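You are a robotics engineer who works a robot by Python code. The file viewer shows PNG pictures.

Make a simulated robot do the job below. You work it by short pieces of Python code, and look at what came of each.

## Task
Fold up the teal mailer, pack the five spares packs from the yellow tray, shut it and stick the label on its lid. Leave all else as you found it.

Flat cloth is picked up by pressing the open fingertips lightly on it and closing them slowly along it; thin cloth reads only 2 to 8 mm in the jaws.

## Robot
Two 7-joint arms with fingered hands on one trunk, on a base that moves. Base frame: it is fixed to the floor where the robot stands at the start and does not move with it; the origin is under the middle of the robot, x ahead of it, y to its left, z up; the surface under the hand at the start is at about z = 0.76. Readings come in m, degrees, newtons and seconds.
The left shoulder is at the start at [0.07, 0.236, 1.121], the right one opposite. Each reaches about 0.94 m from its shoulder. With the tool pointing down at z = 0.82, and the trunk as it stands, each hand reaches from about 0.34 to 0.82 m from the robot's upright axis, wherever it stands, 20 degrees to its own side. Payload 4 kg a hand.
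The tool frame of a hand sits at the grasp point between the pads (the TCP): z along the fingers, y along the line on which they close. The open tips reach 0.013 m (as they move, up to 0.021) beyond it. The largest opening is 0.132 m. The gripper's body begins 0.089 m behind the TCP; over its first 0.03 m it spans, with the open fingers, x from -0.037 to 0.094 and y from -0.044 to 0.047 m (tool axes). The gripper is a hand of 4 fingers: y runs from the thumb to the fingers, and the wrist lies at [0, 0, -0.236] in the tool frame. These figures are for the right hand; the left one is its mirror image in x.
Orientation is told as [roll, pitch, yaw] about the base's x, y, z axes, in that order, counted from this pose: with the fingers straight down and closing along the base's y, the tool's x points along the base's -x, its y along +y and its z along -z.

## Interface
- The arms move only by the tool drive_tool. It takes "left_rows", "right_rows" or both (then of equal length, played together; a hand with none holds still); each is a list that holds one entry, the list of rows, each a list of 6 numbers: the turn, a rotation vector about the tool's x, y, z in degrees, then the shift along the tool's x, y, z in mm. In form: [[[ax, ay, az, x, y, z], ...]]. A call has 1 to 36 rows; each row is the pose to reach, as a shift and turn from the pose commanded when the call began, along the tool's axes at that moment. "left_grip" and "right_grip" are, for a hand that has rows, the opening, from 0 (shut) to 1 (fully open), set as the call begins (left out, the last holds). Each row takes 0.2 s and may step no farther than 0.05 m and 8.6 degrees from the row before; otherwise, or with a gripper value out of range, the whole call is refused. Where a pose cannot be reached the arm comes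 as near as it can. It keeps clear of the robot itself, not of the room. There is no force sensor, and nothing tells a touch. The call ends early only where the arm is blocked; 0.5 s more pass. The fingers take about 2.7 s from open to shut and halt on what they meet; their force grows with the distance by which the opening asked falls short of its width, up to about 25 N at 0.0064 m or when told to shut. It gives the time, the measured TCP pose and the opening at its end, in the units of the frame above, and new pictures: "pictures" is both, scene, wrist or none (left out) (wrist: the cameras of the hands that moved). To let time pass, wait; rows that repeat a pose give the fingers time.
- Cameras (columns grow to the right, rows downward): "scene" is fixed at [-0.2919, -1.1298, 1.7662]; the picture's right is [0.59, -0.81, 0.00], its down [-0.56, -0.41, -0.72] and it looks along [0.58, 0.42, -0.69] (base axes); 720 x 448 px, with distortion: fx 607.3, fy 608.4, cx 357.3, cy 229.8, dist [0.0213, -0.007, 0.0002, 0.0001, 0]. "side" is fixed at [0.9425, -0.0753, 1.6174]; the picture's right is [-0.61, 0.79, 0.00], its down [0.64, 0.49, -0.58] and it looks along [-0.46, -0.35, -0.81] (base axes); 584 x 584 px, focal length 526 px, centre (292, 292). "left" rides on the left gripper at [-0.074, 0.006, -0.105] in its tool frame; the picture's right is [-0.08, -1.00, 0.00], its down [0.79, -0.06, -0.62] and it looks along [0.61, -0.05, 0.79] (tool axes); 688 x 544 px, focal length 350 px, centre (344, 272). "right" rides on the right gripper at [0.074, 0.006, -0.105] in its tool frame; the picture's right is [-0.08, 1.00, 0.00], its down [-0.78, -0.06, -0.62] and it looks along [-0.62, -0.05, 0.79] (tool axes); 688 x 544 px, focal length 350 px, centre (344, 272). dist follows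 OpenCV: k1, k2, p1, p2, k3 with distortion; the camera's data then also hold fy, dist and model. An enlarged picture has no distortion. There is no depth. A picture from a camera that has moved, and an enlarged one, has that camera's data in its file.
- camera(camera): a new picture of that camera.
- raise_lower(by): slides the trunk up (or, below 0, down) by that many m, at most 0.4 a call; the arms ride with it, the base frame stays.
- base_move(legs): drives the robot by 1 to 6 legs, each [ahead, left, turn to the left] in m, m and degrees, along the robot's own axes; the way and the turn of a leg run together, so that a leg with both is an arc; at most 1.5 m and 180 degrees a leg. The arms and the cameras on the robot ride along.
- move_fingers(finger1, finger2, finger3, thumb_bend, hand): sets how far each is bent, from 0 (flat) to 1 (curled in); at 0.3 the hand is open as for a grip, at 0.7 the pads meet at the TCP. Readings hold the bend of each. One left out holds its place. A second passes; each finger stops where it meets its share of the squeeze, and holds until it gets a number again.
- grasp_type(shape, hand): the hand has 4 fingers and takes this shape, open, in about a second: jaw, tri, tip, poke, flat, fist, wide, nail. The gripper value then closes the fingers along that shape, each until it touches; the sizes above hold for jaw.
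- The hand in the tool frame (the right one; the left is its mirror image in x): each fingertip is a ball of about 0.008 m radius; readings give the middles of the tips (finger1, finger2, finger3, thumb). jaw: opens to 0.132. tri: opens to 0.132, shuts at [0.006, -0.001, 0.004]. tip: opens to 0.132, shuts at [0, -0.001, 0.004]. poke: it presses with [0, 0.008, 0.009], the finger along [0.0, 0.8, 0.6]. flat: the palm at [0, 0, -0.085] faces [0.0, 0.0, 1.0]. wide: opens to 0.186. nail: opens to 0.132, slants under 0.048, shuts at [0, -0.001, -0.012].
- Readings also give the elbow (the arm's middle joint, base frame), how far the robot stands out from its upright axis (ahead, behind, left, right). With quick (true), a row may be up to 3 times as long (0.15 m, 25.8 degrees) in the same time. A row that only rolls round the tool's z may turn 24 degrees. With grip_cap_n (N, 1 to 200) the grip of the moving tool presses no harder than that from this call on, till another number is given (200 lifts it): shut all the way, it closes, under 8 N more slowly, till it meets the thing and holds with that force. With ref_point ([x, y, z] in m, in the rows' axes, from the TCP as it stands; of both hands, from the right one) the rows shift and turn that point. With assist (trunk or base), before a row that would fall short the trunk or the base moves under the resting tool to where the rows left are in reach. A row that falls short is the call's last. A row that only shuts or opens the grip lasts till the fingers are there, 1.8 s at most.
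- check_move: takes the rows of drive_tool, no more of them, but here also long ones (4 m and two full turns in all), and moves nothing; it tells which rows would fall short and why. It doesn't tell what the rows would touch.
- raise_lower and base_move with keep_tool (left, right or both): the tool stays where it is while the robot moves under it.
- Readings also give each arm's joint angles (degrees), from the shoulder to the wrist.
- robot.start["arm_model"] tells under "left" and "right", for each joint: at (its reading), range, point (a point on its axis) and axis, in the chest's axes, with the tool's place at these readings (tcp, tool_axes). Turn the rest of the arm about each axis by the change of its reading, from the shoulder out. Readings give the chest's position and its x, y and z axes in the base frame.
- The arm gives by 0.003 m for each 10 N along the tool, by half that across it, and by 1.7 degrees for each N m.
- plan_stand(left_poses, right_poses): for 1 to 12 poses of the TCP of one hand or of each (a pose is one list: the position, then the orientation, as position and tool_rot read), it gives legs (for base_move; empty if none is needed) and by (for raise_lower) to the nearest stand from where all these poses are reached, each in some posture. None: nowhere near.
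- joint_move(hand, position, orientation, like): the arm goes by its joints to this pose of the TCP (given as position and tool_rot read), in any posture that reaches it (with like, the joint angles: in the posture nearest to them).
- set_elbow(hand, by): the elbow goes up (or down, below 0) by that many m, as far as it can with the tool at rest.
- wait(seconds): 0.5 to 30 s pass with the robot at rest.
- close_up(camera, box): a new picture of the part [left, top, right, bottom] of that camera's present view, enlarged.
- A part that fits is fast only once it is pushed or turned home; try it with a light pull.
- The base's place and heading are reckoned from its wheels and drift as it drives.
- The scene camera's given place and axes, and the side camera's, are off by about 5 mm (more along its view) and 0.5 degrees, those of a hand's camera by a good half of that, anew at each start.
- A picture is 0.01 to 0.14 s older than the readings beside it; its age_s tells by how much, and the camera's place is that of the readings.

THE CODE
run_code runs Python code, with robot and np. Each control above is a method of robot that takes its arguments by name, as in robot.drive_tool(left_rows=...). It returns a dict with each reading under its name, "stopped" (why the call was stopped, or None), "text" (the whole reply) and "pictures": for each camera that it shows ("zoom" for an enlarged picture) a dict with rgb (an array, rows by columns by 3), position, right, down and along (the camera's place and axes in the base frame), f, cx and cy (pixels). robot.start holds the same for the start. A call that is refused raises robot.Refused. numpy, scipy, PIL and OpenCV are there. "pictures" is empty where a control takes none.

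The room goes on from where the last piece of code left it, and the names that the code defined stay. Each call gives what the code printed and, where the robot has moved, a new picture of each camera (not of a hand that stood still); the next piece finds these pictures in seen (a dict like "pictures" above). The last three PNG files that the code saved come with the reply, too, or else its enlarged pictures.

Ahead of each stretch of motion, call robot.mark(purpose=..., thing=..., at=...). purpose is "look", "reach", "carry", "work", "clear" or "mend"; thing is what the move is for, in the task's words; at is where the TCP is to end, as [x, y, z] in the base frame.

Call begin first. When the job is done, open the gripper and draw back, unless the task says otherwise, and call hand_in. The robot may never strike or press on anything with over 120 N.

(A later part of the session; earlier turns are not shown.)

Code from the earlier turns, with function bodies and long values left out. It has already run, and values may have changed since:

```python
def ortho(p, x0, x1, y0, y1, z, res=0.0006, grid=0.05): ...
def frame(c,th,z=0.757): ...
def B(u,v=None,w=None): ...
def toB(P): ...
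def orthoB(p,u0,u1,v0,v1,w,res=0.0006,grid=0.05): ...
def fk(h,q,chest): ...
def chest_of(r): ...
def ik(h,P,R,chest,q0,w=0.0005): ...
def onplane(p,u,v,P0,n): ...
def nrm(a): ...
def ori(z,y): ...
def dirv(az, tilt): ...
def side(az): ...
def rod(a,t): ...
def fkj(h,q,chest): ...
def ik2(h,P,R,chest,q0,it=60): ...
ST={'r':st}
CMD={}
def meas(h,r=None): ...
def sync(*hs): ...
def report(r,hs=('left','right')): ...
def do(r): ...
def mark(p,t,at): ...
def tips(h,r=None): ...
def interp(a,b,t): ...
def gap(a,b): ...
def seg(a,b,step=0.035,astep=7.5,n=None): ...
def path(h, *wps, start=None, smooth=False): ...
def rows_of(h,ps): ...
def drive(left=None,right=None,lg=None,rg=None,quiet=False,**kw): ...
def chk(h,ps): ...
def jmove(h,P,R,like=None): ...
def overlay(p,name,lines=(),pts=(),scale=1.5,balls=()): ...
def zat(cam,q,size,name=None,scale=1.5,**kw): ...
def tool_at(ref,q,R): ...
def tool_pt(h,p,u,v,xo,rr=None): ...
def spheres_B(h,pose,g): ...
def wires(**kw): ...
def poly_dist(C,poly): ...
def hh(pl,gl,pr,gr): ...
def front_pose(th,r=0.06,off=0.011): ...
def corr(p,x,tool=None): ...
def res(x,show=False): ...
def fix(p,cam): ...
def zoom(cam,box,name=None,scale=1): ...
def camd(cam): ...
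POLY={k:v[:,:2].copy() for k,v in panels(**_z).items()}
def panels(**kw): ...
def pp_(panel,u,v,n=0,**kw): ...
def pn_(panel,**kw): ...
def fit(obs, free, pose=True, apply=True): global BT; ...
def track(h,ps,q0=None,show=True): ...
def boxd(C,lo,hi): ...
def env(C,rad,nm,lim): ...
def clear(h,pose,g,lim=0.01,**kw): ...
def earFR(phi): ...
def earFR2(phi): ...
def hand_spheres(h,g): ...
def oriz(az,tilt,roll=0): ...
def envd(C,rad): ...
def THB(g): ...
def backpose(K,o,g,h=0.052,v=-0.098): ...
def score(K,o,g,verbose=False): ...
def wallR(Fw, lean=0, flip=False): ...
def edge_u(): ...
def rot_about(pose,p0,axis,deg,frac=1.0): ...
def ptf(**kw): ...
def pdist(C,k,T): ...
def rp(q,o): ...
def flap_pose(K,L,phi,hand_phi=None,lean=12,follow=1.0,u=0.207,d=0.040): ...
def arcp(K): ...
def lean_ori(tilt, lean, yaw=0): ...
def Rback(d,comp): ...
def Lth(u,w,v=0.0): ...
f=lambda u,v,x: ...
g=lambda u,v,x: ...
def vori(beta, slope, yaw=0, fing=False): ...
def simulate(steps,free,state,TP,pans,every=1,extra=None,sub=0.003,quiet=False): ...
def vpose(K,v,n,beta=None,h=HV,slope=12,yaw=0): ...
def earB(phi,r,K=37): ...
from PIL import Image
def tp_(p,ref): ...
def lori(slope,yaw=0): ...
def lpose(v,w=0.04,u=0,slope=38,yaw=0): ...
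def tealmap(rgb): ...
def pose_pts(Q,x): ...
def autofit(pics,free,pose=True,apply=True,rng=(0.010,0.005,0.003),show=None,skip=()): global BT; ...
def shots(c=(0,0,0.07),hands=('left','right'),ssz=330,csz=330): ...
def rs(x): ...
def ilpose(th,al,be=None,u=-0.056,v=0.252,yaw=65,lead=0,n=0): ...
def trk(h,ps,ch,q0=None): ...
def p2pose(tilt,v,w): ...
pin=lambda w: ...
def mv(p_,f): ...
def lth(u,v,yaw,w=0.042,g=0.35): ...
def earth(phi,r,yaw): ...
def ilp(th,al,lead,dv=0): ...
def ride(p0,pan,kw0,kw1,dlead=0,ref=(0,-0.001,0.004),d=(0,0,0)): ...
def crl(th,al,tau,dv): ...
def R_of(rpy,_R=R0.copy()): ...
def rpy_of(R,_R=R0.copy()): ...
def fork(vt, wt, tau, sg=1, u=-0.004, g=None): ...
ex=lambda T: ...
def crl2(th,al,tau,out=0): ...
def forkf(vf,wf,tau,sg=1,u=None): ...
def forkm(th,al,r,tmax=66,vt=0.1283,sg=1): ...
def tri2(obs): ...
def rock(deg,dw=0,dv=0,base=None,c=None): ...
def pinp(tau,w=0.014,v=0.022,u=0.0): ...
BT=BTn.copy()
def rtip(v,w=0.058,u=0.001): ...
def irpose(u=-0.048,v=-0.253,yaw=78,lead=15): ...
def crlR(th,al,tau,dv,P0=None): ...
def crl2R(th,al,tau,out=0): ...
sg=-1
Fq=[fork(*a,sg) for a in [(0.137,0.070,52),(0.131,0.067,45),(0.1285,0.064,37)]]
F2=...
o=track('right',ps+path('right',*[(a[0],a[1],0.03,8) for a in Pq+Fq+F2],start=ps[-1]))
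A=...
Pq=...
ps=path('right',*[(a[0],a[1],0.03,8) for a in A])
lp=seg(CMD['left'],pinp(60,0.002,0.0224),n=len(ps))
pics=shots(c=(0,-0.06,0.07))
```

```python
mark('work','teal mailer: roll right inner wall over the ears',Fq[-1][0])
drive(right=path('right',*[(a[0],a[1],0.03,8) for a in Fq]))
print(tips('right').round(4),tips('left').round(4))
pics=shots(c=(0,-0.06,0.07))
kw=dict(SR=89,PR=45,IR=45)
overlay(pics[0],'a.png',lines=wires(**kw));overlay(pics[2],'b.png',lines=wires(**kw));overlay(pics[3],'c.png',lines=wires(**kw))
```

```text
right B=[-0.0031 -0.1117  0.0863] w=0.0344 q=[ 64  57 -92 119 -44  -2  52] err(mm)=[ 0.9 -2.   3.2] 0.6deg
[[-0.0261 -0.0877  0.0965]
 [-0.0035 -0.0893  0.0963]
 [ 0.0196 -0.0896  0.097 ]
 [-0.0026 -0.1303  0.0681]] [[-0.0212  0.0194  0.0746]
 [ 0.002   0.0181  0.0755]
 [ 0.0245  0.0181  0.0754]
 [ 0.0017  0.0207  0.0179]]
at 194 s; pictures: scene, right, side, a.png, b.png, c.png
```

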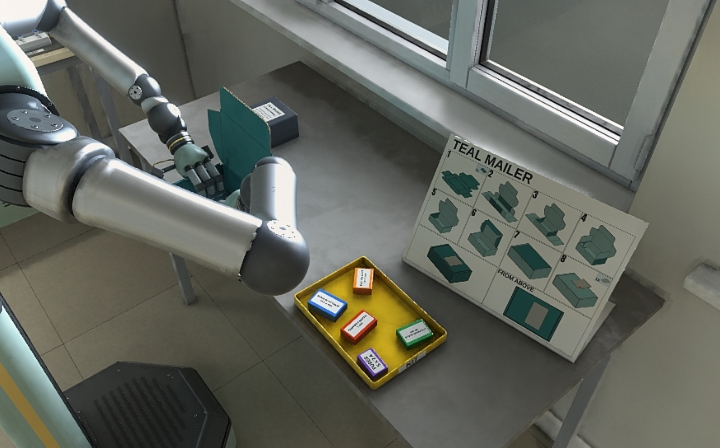

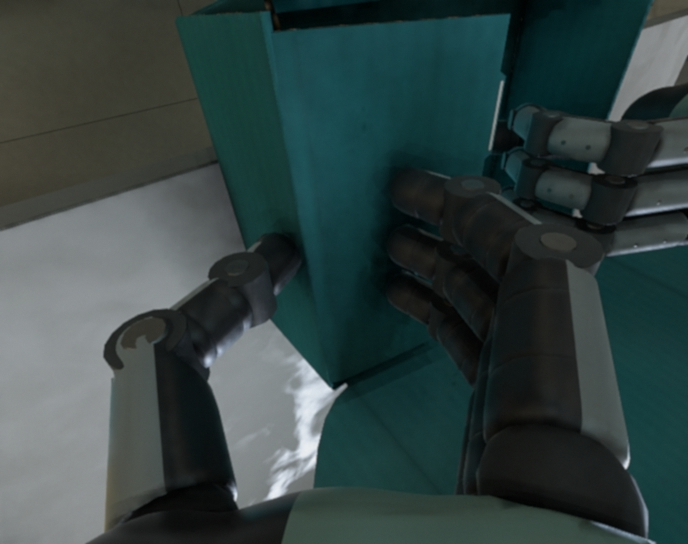

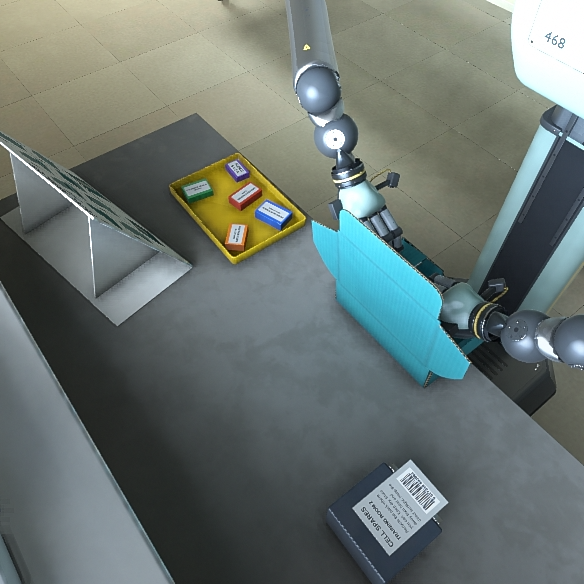

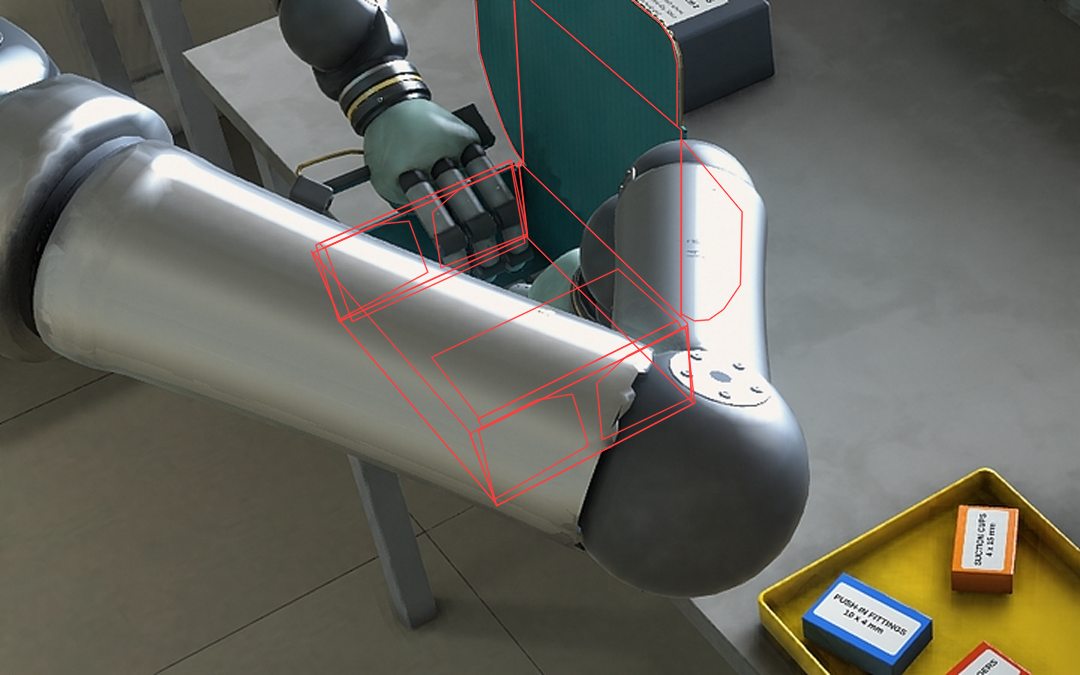

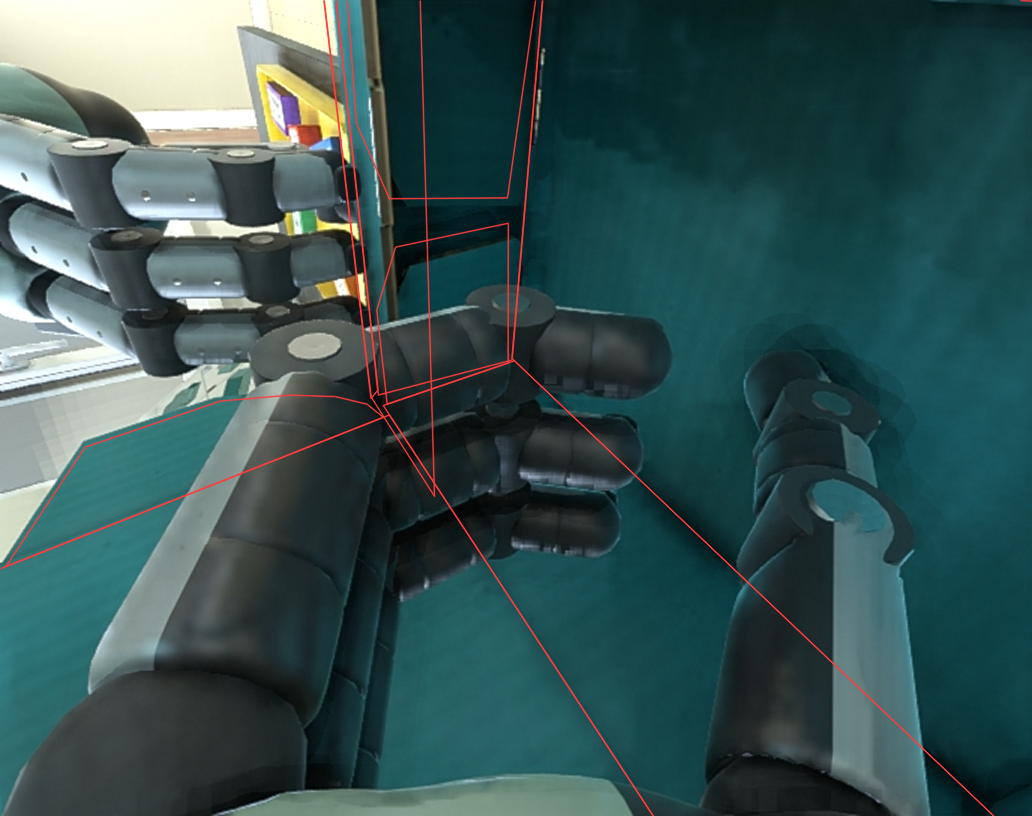

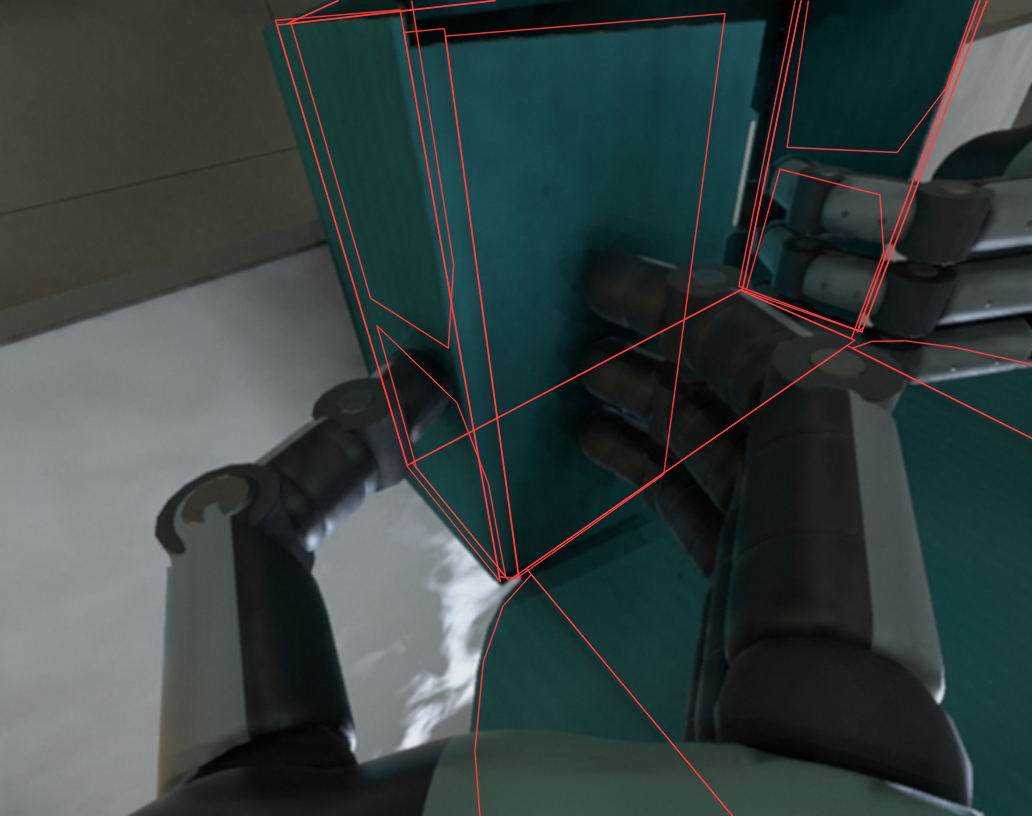

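```python
F2=[fork(*a,sg) for a in [(0.1285,0.060,30),(0.1285,0.055,23),(0.1285,0.049,17),(0.128,0.043,12),(0.128,0.037,8)]]
for p in F2: print(hh(meas('left',ST['r']),0.0,p,0.25))
mark('work','teal mailer: roll right inner wall over the ears',F2[-1][0])
drive(right=path('right',*[(a[0],a[1],0.03,8) for a in F2]))
print(tips('right').round(4),tips('left').round(4))
pics=shots(c=(0,-0.06,0.07))
kw=dict(SR=89,PR=80,IR=75)
overlay(pics[1],'a.png',lines=wires(**kw));overlay(pics[2],'b.png',lines=wires(**kw));overlay(pics[3],'c.png',lines=wires(**kw))
```

```text
f1.3.00-f1.3.00 50
f1.3.00-f1.2.25 46
f1.3.00-f1.2.00 40
f1.3.00-f1.1.50 34
f1.3.00-f1.1.00 29
right B=[-0.0041 -0.1049  0.0476] w=0.0363 q=[ 73  33 -99 113 -71 -19  77] err(mm)=[-0.1 -2.6  3. ] 0.5deg
[[-0.0266 -0.0827  0.0462]
 [-0.0041 -0.0816  0.0458]
 [ 0.0186 -0.0828  0.0465]
 [-0.0041 -0.1325  0.0407]] [[-0.0212  0.0195  0.0745]
 [ 0.002   0.0183  0.0754]
 [ 0.0245  0.0183  0.0754]
 [ 0.0018  0.0209  0.0178]]
at 196 s; pictures: scene, right, side, a.png, b.png, c.png
```

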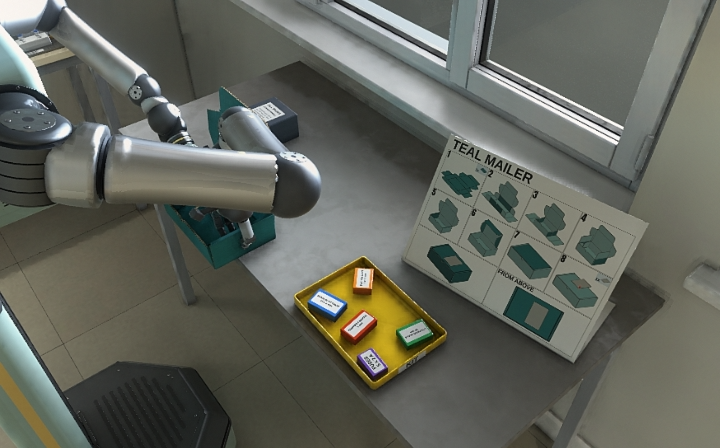

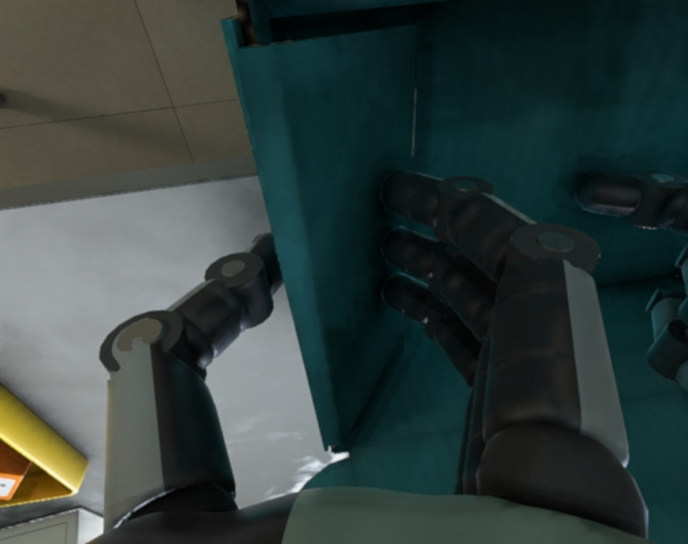

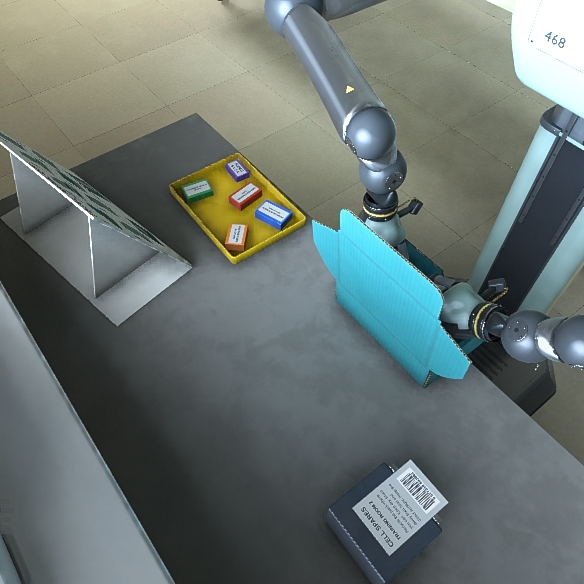

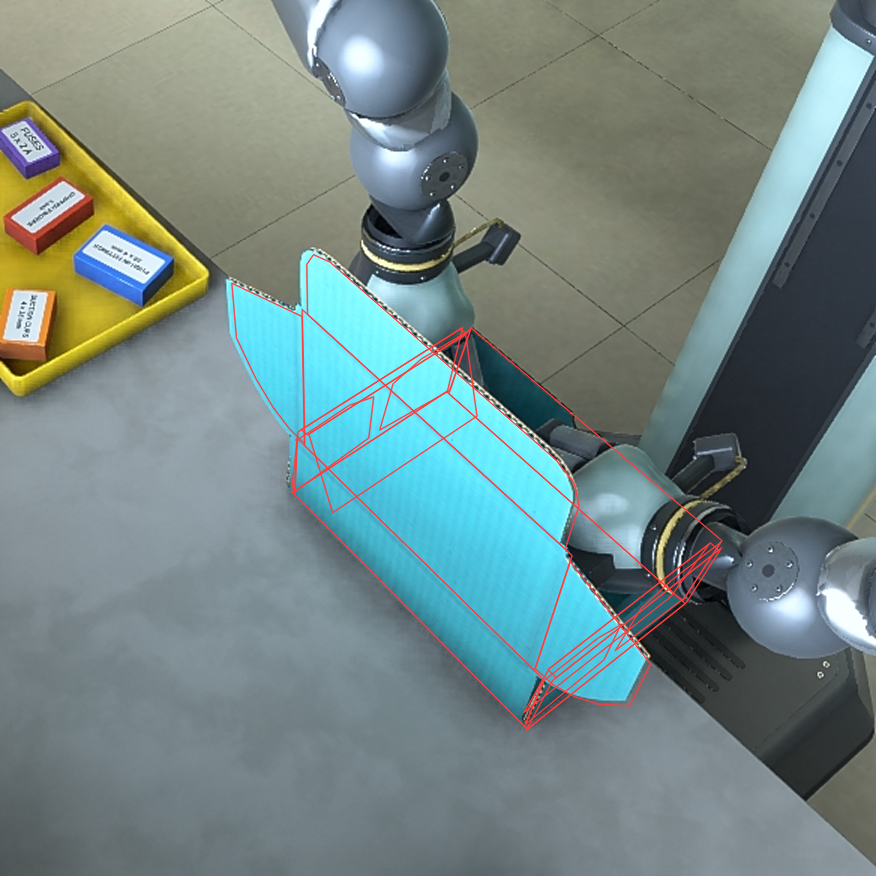

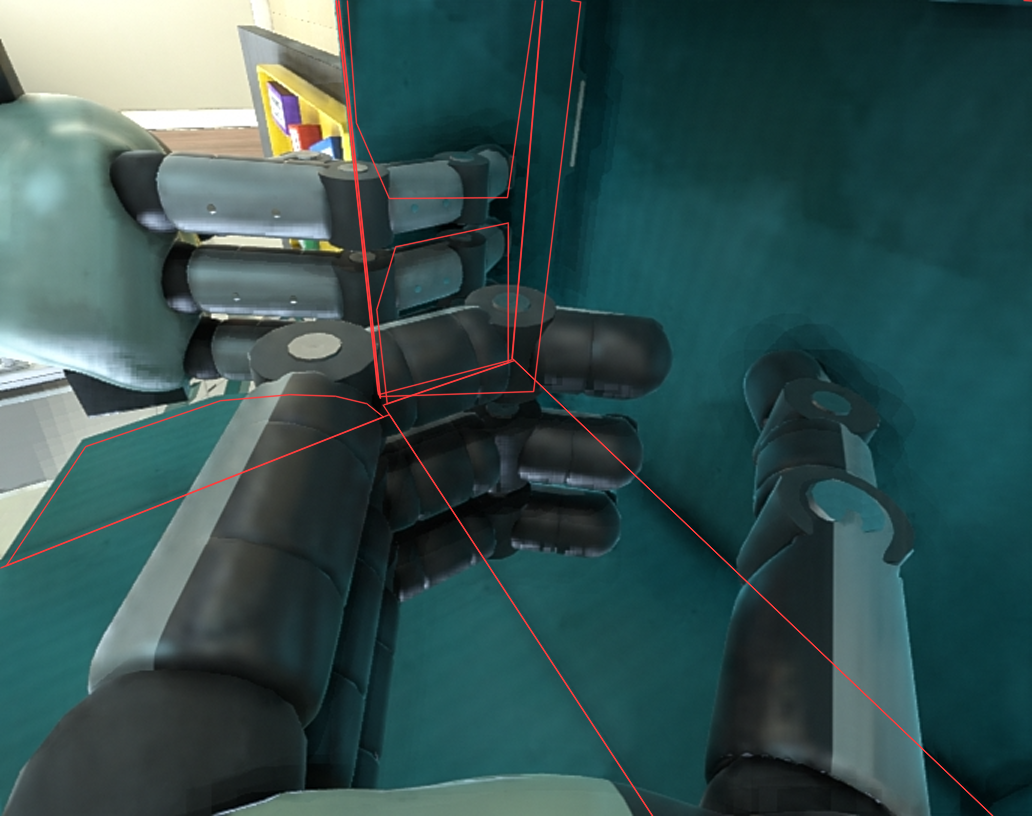

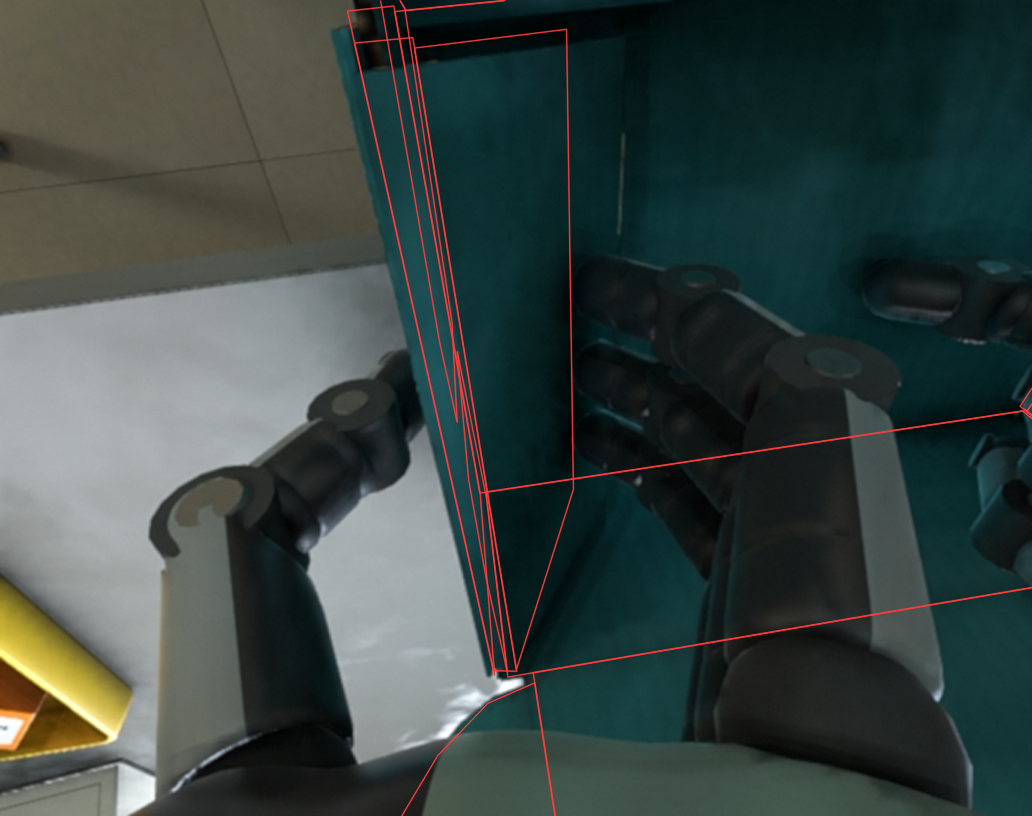

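```python
F3=[fork(*a,sg) for a in [(0.129,0.032,2),(0.130,0.0285,-4),(0.1305,0.026,-10)]]
for p in F3: print(hh(meas('left',ST['r']),0.0,p,0.25),hh(meas('left',ST['r']),0.3,p,0.25))
chk('right',F3)
mark('work','teal mailer: press right inner wall against the ears',F3[-1][0])
drive(right=path('right',*[(a[0],a[1],0.03,8) for a in F3]))
print(tips('right').round(4),tips('left').round(4))
overlay(camd('left'),'b.png');overlay(camd('right'),'c.png')
```

```text
f1.3.00-f1.1.00 22 f1.3.00-f1.1.00 14
f1.3.00-f1.1.00 18 f1.3.00-f1.0.75 13
f1.3.00-f1.0.75 16 f1.3.00-f1.0.25 8
every row is in reach
right fingertips at the last pose, as now bent (base frame): [[0.323, -0.3, 0.775], [0.345, -0.306, 0.775], [0.367, -0.312, 0.775], [0.332, -0.354, 0.785]]
right B=[-0.005  -0.104   0.0277] w=0.0343 q=[  82   13 -114  103  -77  -14   92] err(mm)=[-1.  -0.3  2.4] 0.5deg
[[-0.0283 -0.083   0.0181]
 [-0.0051 -0.0807  0.019 ]
 [ 0.0176 -0.0826  0.0187]
 [-0.0044 -0.1333  0.0294]] [[-0.0213  0.0212  0.0737]
 [ 0.0019  0.0201  0.0746]
 [ 0.0244  0.0201  0.0745]
 [ 0.0016  0.0223  0.0169]]
at 197 s; pictures: scene, right, side, b.png, c.png
```

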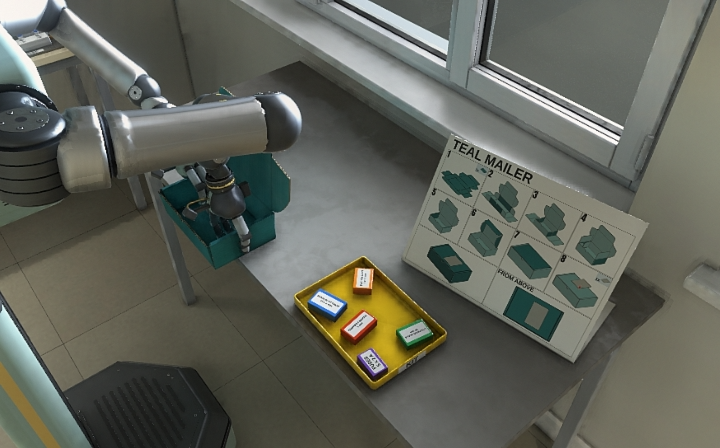

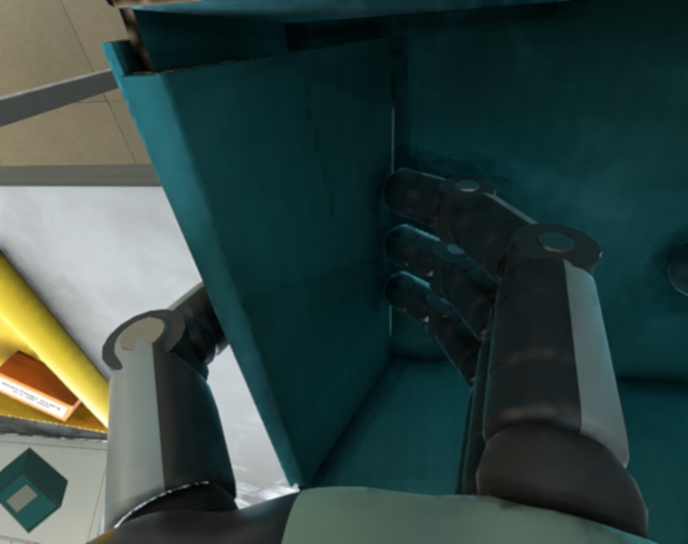

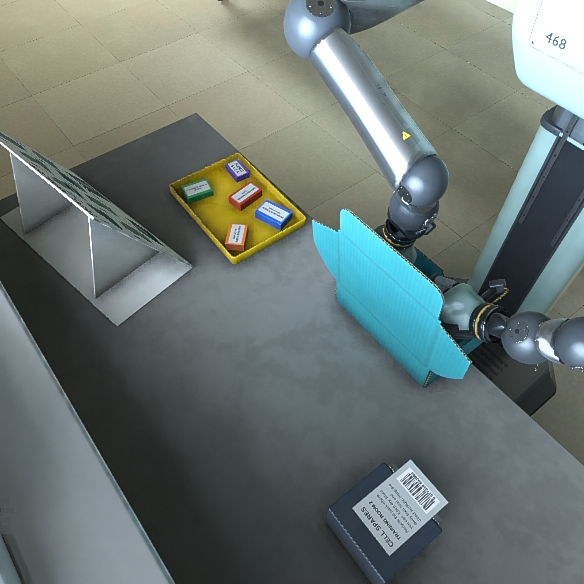

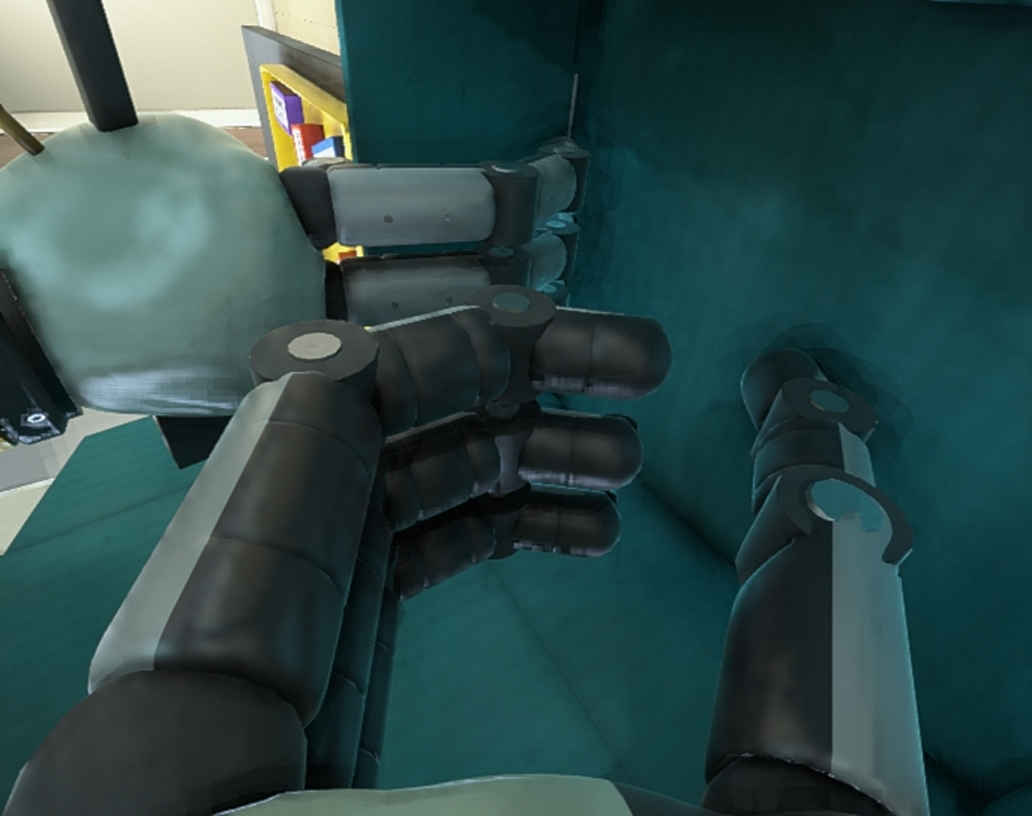

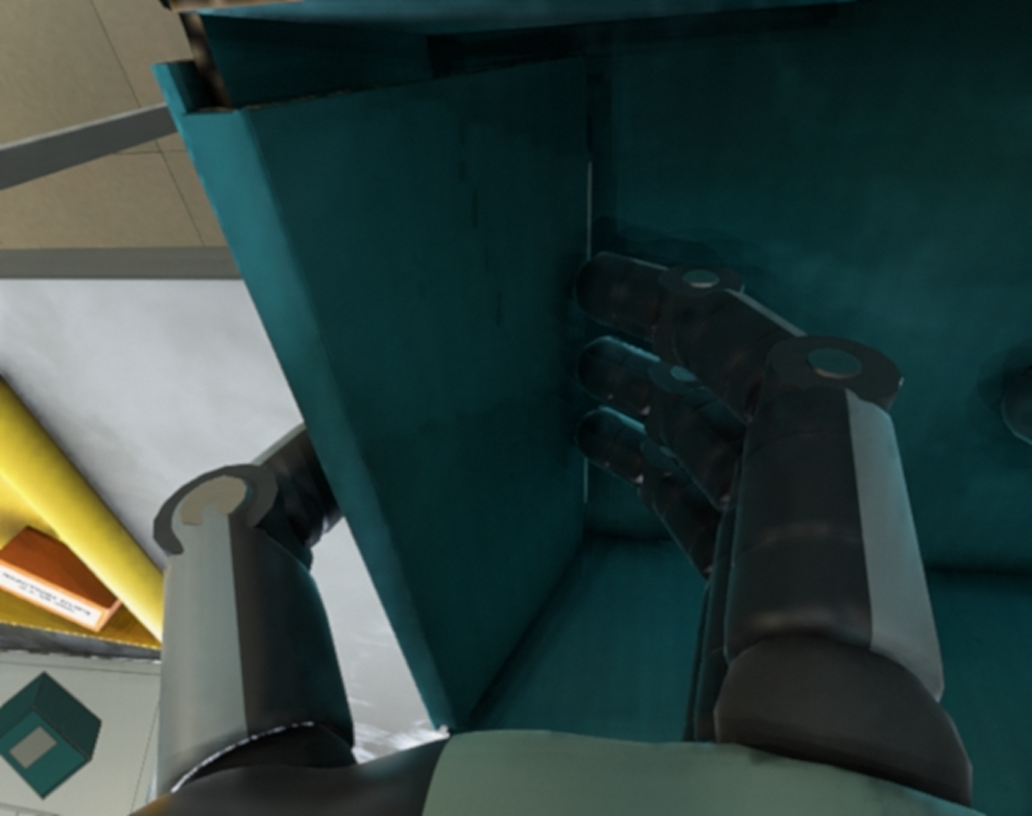

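```python
tgt=fork(0.1305,0.025,-10,sg,g=0.14)
mark('work','teal mailer: press right inner wall against the ears',tgt[0])
drive(right=seg(CMD['right'],tgt,n=2),rg=0)
print(tips('right').round(4),tips('left').round(4)[3])
t=tips('right')
if t[1,1]-t[3,1]>0.024:
    drive(right=[tgt],rg=0); print(tips('right').round(4),tips('left').round(4)[3])
overlay(camd('left'),'b.png');overlay(camd('right'),'c.png')
```

```text
right B=[-0.0038 -0.1163  0.0248] w=0.0217 q=[  84   13 -118  104  -74  -12   92] err(mm)=[ 0.2 -5.5 -0.8] 0.5deg
[[-0.0268 -0.1054  0.0196]
 [-0.0038 -0.1046  0.0195]
 [ 0.0199 -0.1054  0.0192]
 [-0.0039 -0.1334  0.0258]] [0.0011 0.0217 0.0168]
right B=[-0.0036 -0.1174  0.0267] w=0.0173 q=[  84   13 -118  104  -74  -12   92] err(mm)=[ 0.4 -6.6  1.1] 0.7deg
[[-0.026  -0.1092  0.0223]
 [-0.0031 -0.1089  0.0218]
 [ 0.019  -0.1086  0.0235]
 [-0.0033 -0.1329  0.0269]] [0.0011 0.0214 0.0167]
at 198 s; pictures: scene, right, side, b.png, c.png
```

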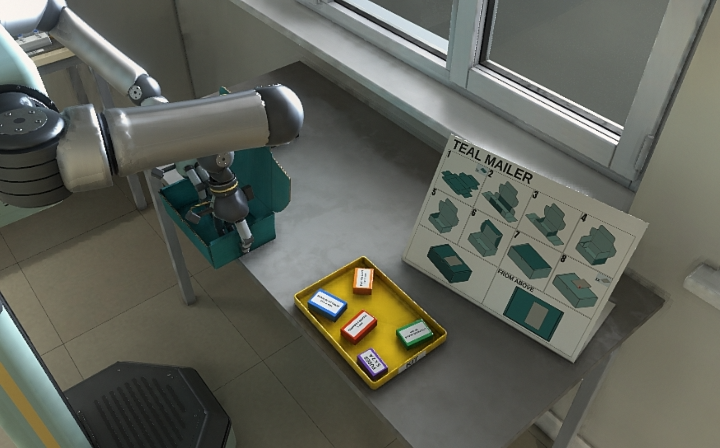

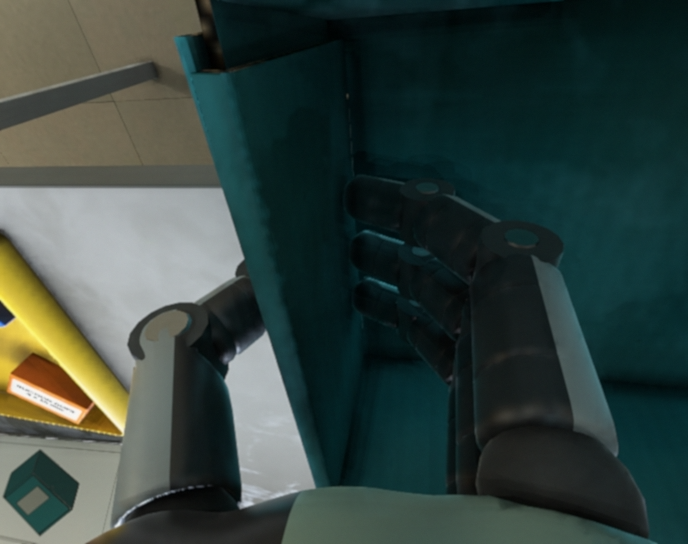

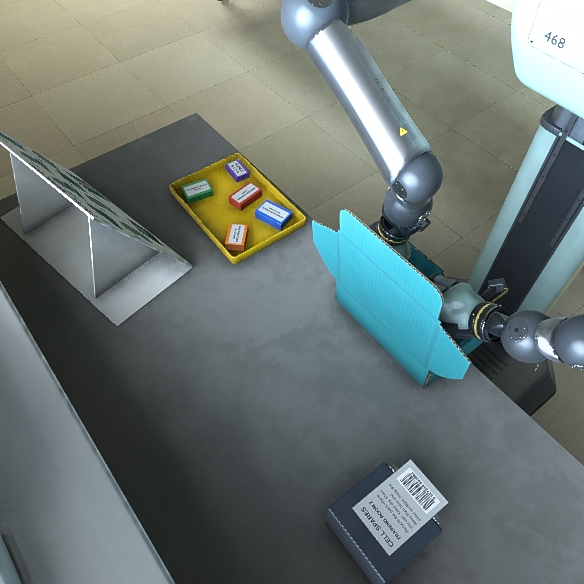

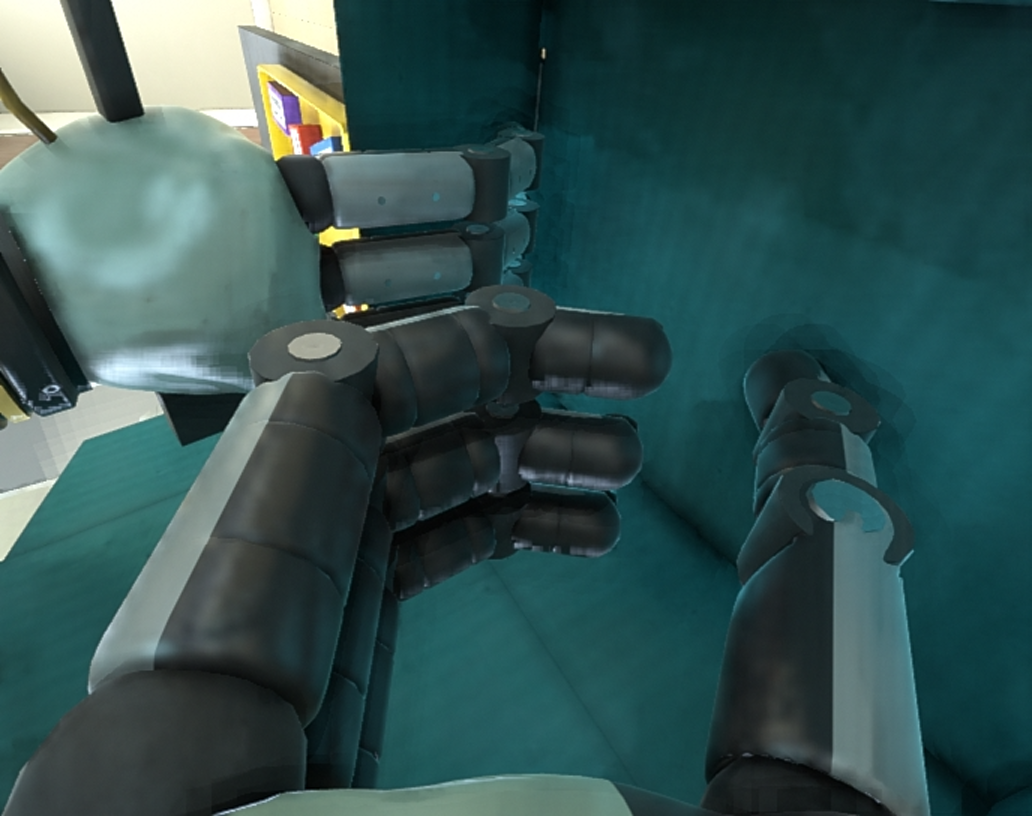

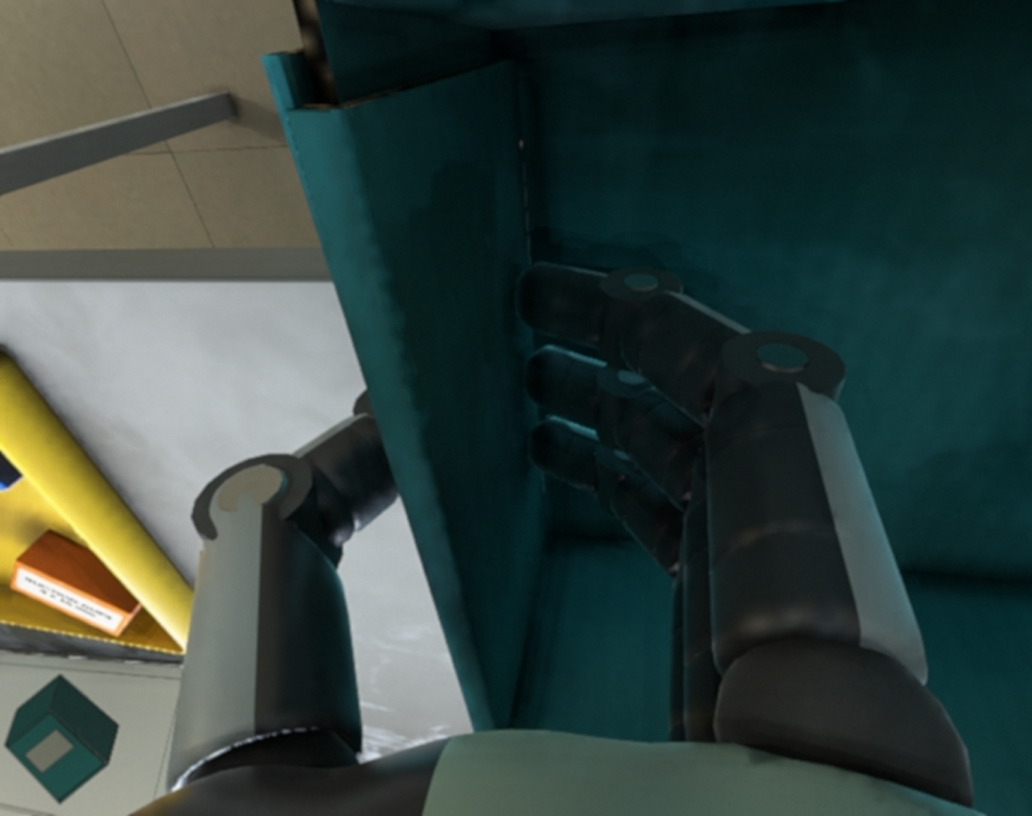

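```python
p=zoom('left',[300,0,430,103]);overlay(p,'a.png')
p=zoom('right',[280,50,440,176]);overlay(p,'b.png')
for n in 'ab':
    im=np.array(Image.open(n+'.png')).astype(float); Image.fromarray(np.clip(255*(im/255)**0.6,0,255).astype('uint8')).save(n+'.png')
```

```text
at 198 s; pictures: a.png, b.png
```

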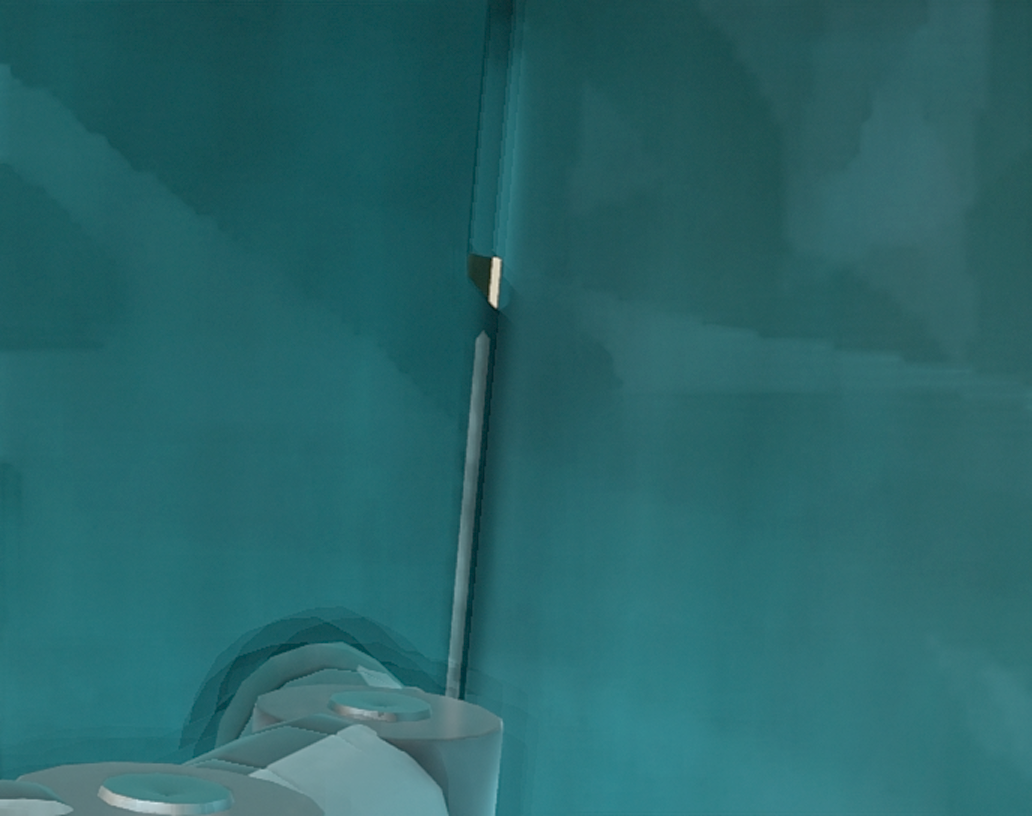

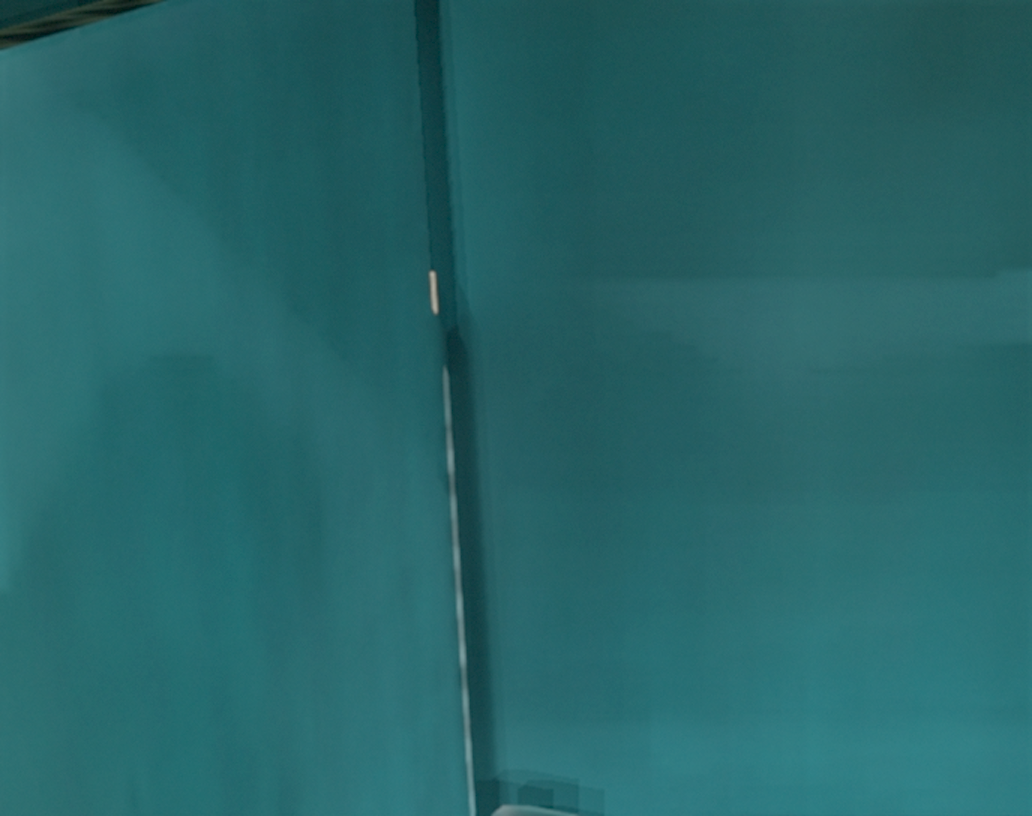

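```python
P,R=CMD['right']; tgt=(P+BT[:3,:3]@np.array([0,-0.004,-0.010]),R)
mark('work','teal mailer: press right wall down so that the tabs click in',tgt[0])
drive(right=seg(CMD['right'],tgt,n=3))
print(tips('right').round(4),tips('left').round(4)[3])
def gam(*ns,g=0.6):
    for n in ns:
        im=np.array(Image.open(n)).astype(float); Image.fromarray(np.clip(255*(im/255)**g,0,255).astype('uint8')).save(n)
p=zoom('left',[300,0,430,103]);overlay(p,'a.png')
p=zoom('right',[280,50,440,176]);overlay(p,'b.png');gam('a.png','b.png')
```

```text
right B=[-0.0039 -0.119   0.022 ] w=0.0177 q=[  84   13 -118  104  -74  -13   92] err(mm)=[ 0.1 -4.2  6.4] 0.9deg
[[-0.027  -0.1117  0.0193]
 [-0.0041 -0.1118  0.018 ]
 [ 0.0192 -0.1108  0.0185]
 [-0.0038 -0.1325  0.024 ]] [0.0011 0.0216 0.0168]
at 199 s; pictures: scene, side, a.png, b.png
```

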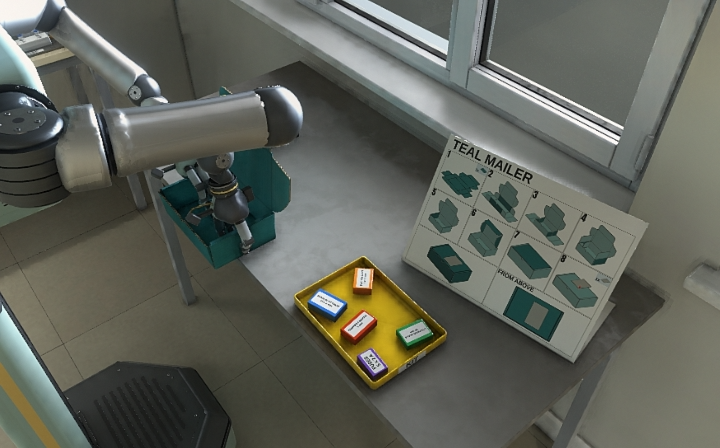

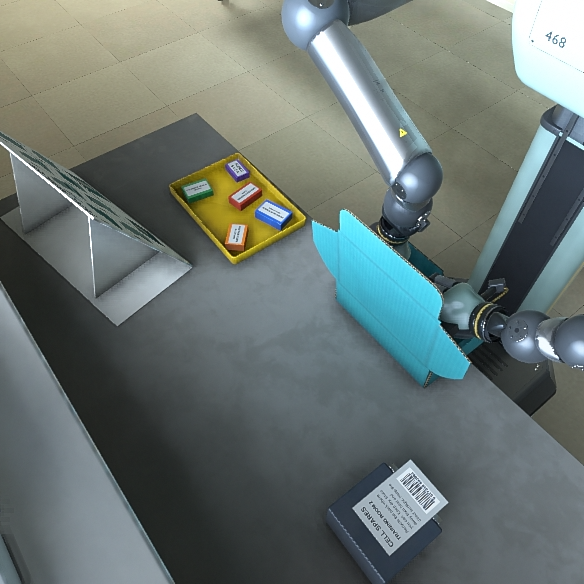

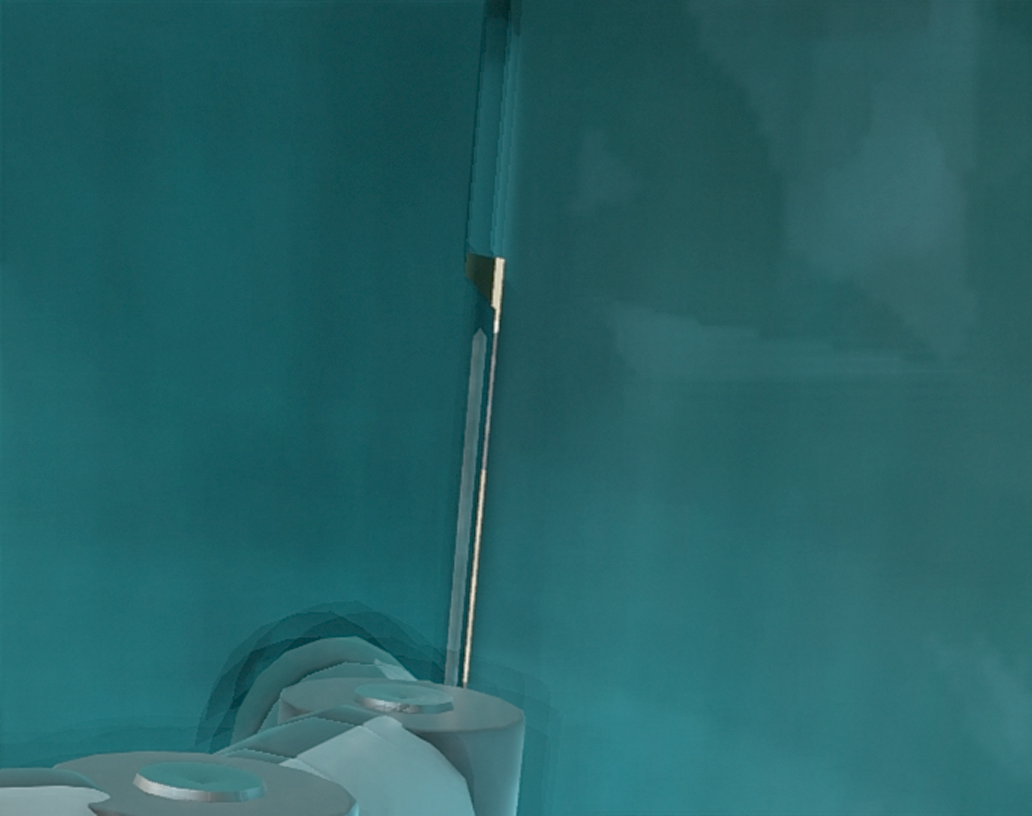

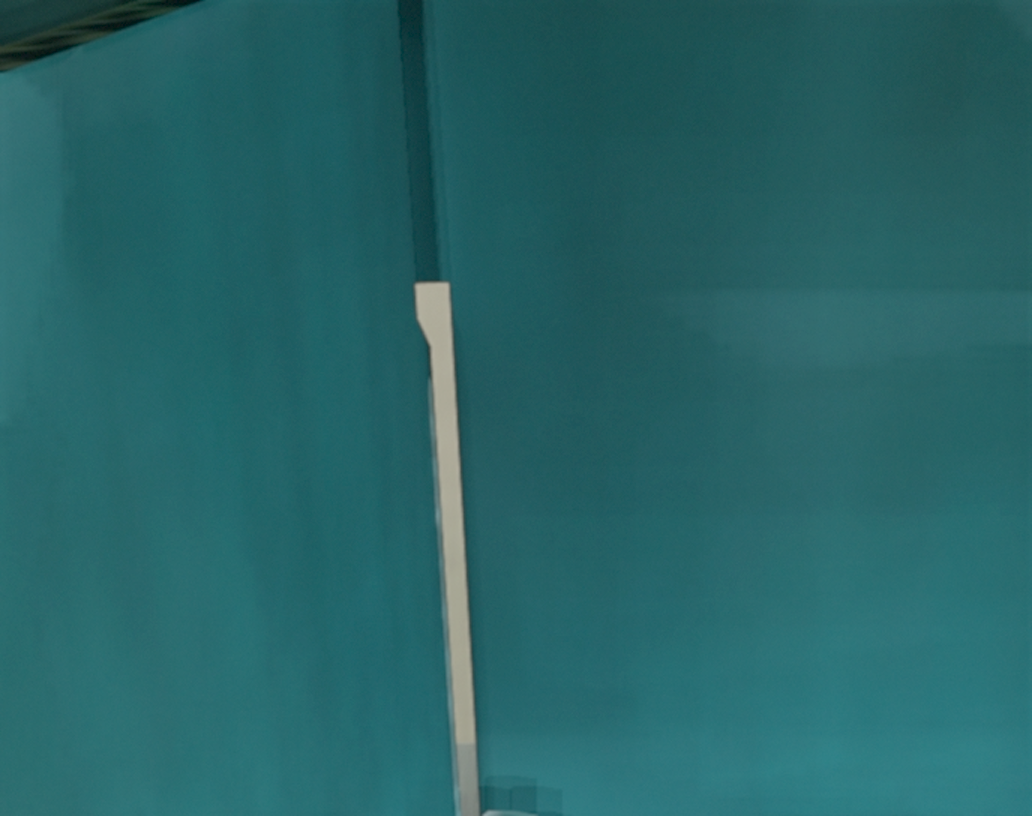

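```python
P,R=CMD['right']; tgt=(B(-0.004,-0.1195,0.0225),R)
mark('clear','teal mailer: ease the pinch on the right wall',tgt[0])
drive(right=seg(CMD['right'],tgt,n=2),rg=0.16)
print(tips('right').round(4),tips('left').round(4)[3])
p=zoom('left',[300,0,430,103]);overlay(p,'a.png')
p=zoom('right',[260,30,460,188]);overlay(p,'b.png');overlay(camd('right'),'c.png');gam('a.png','b.png','c.png')
```

```text
right B=[-0.0039 -0.1175  0.0234] w=0.0204 q=[  84   14 -118  105  -73  -13   92] err(mm)=[0.1 2.  0.9] 0.3deg
[[-0.0267 -0.1076  0.02  ]
 [-0.0042 -0.1073  0.02  ]
 [ 0.0196 -0.1079  0.02  ]
 [-0.003  -0.135   0.0251]] [0.0012 0.0217 0.0165]
at 200 s; pictures: scene, side, a.png, b.png, c.png
```

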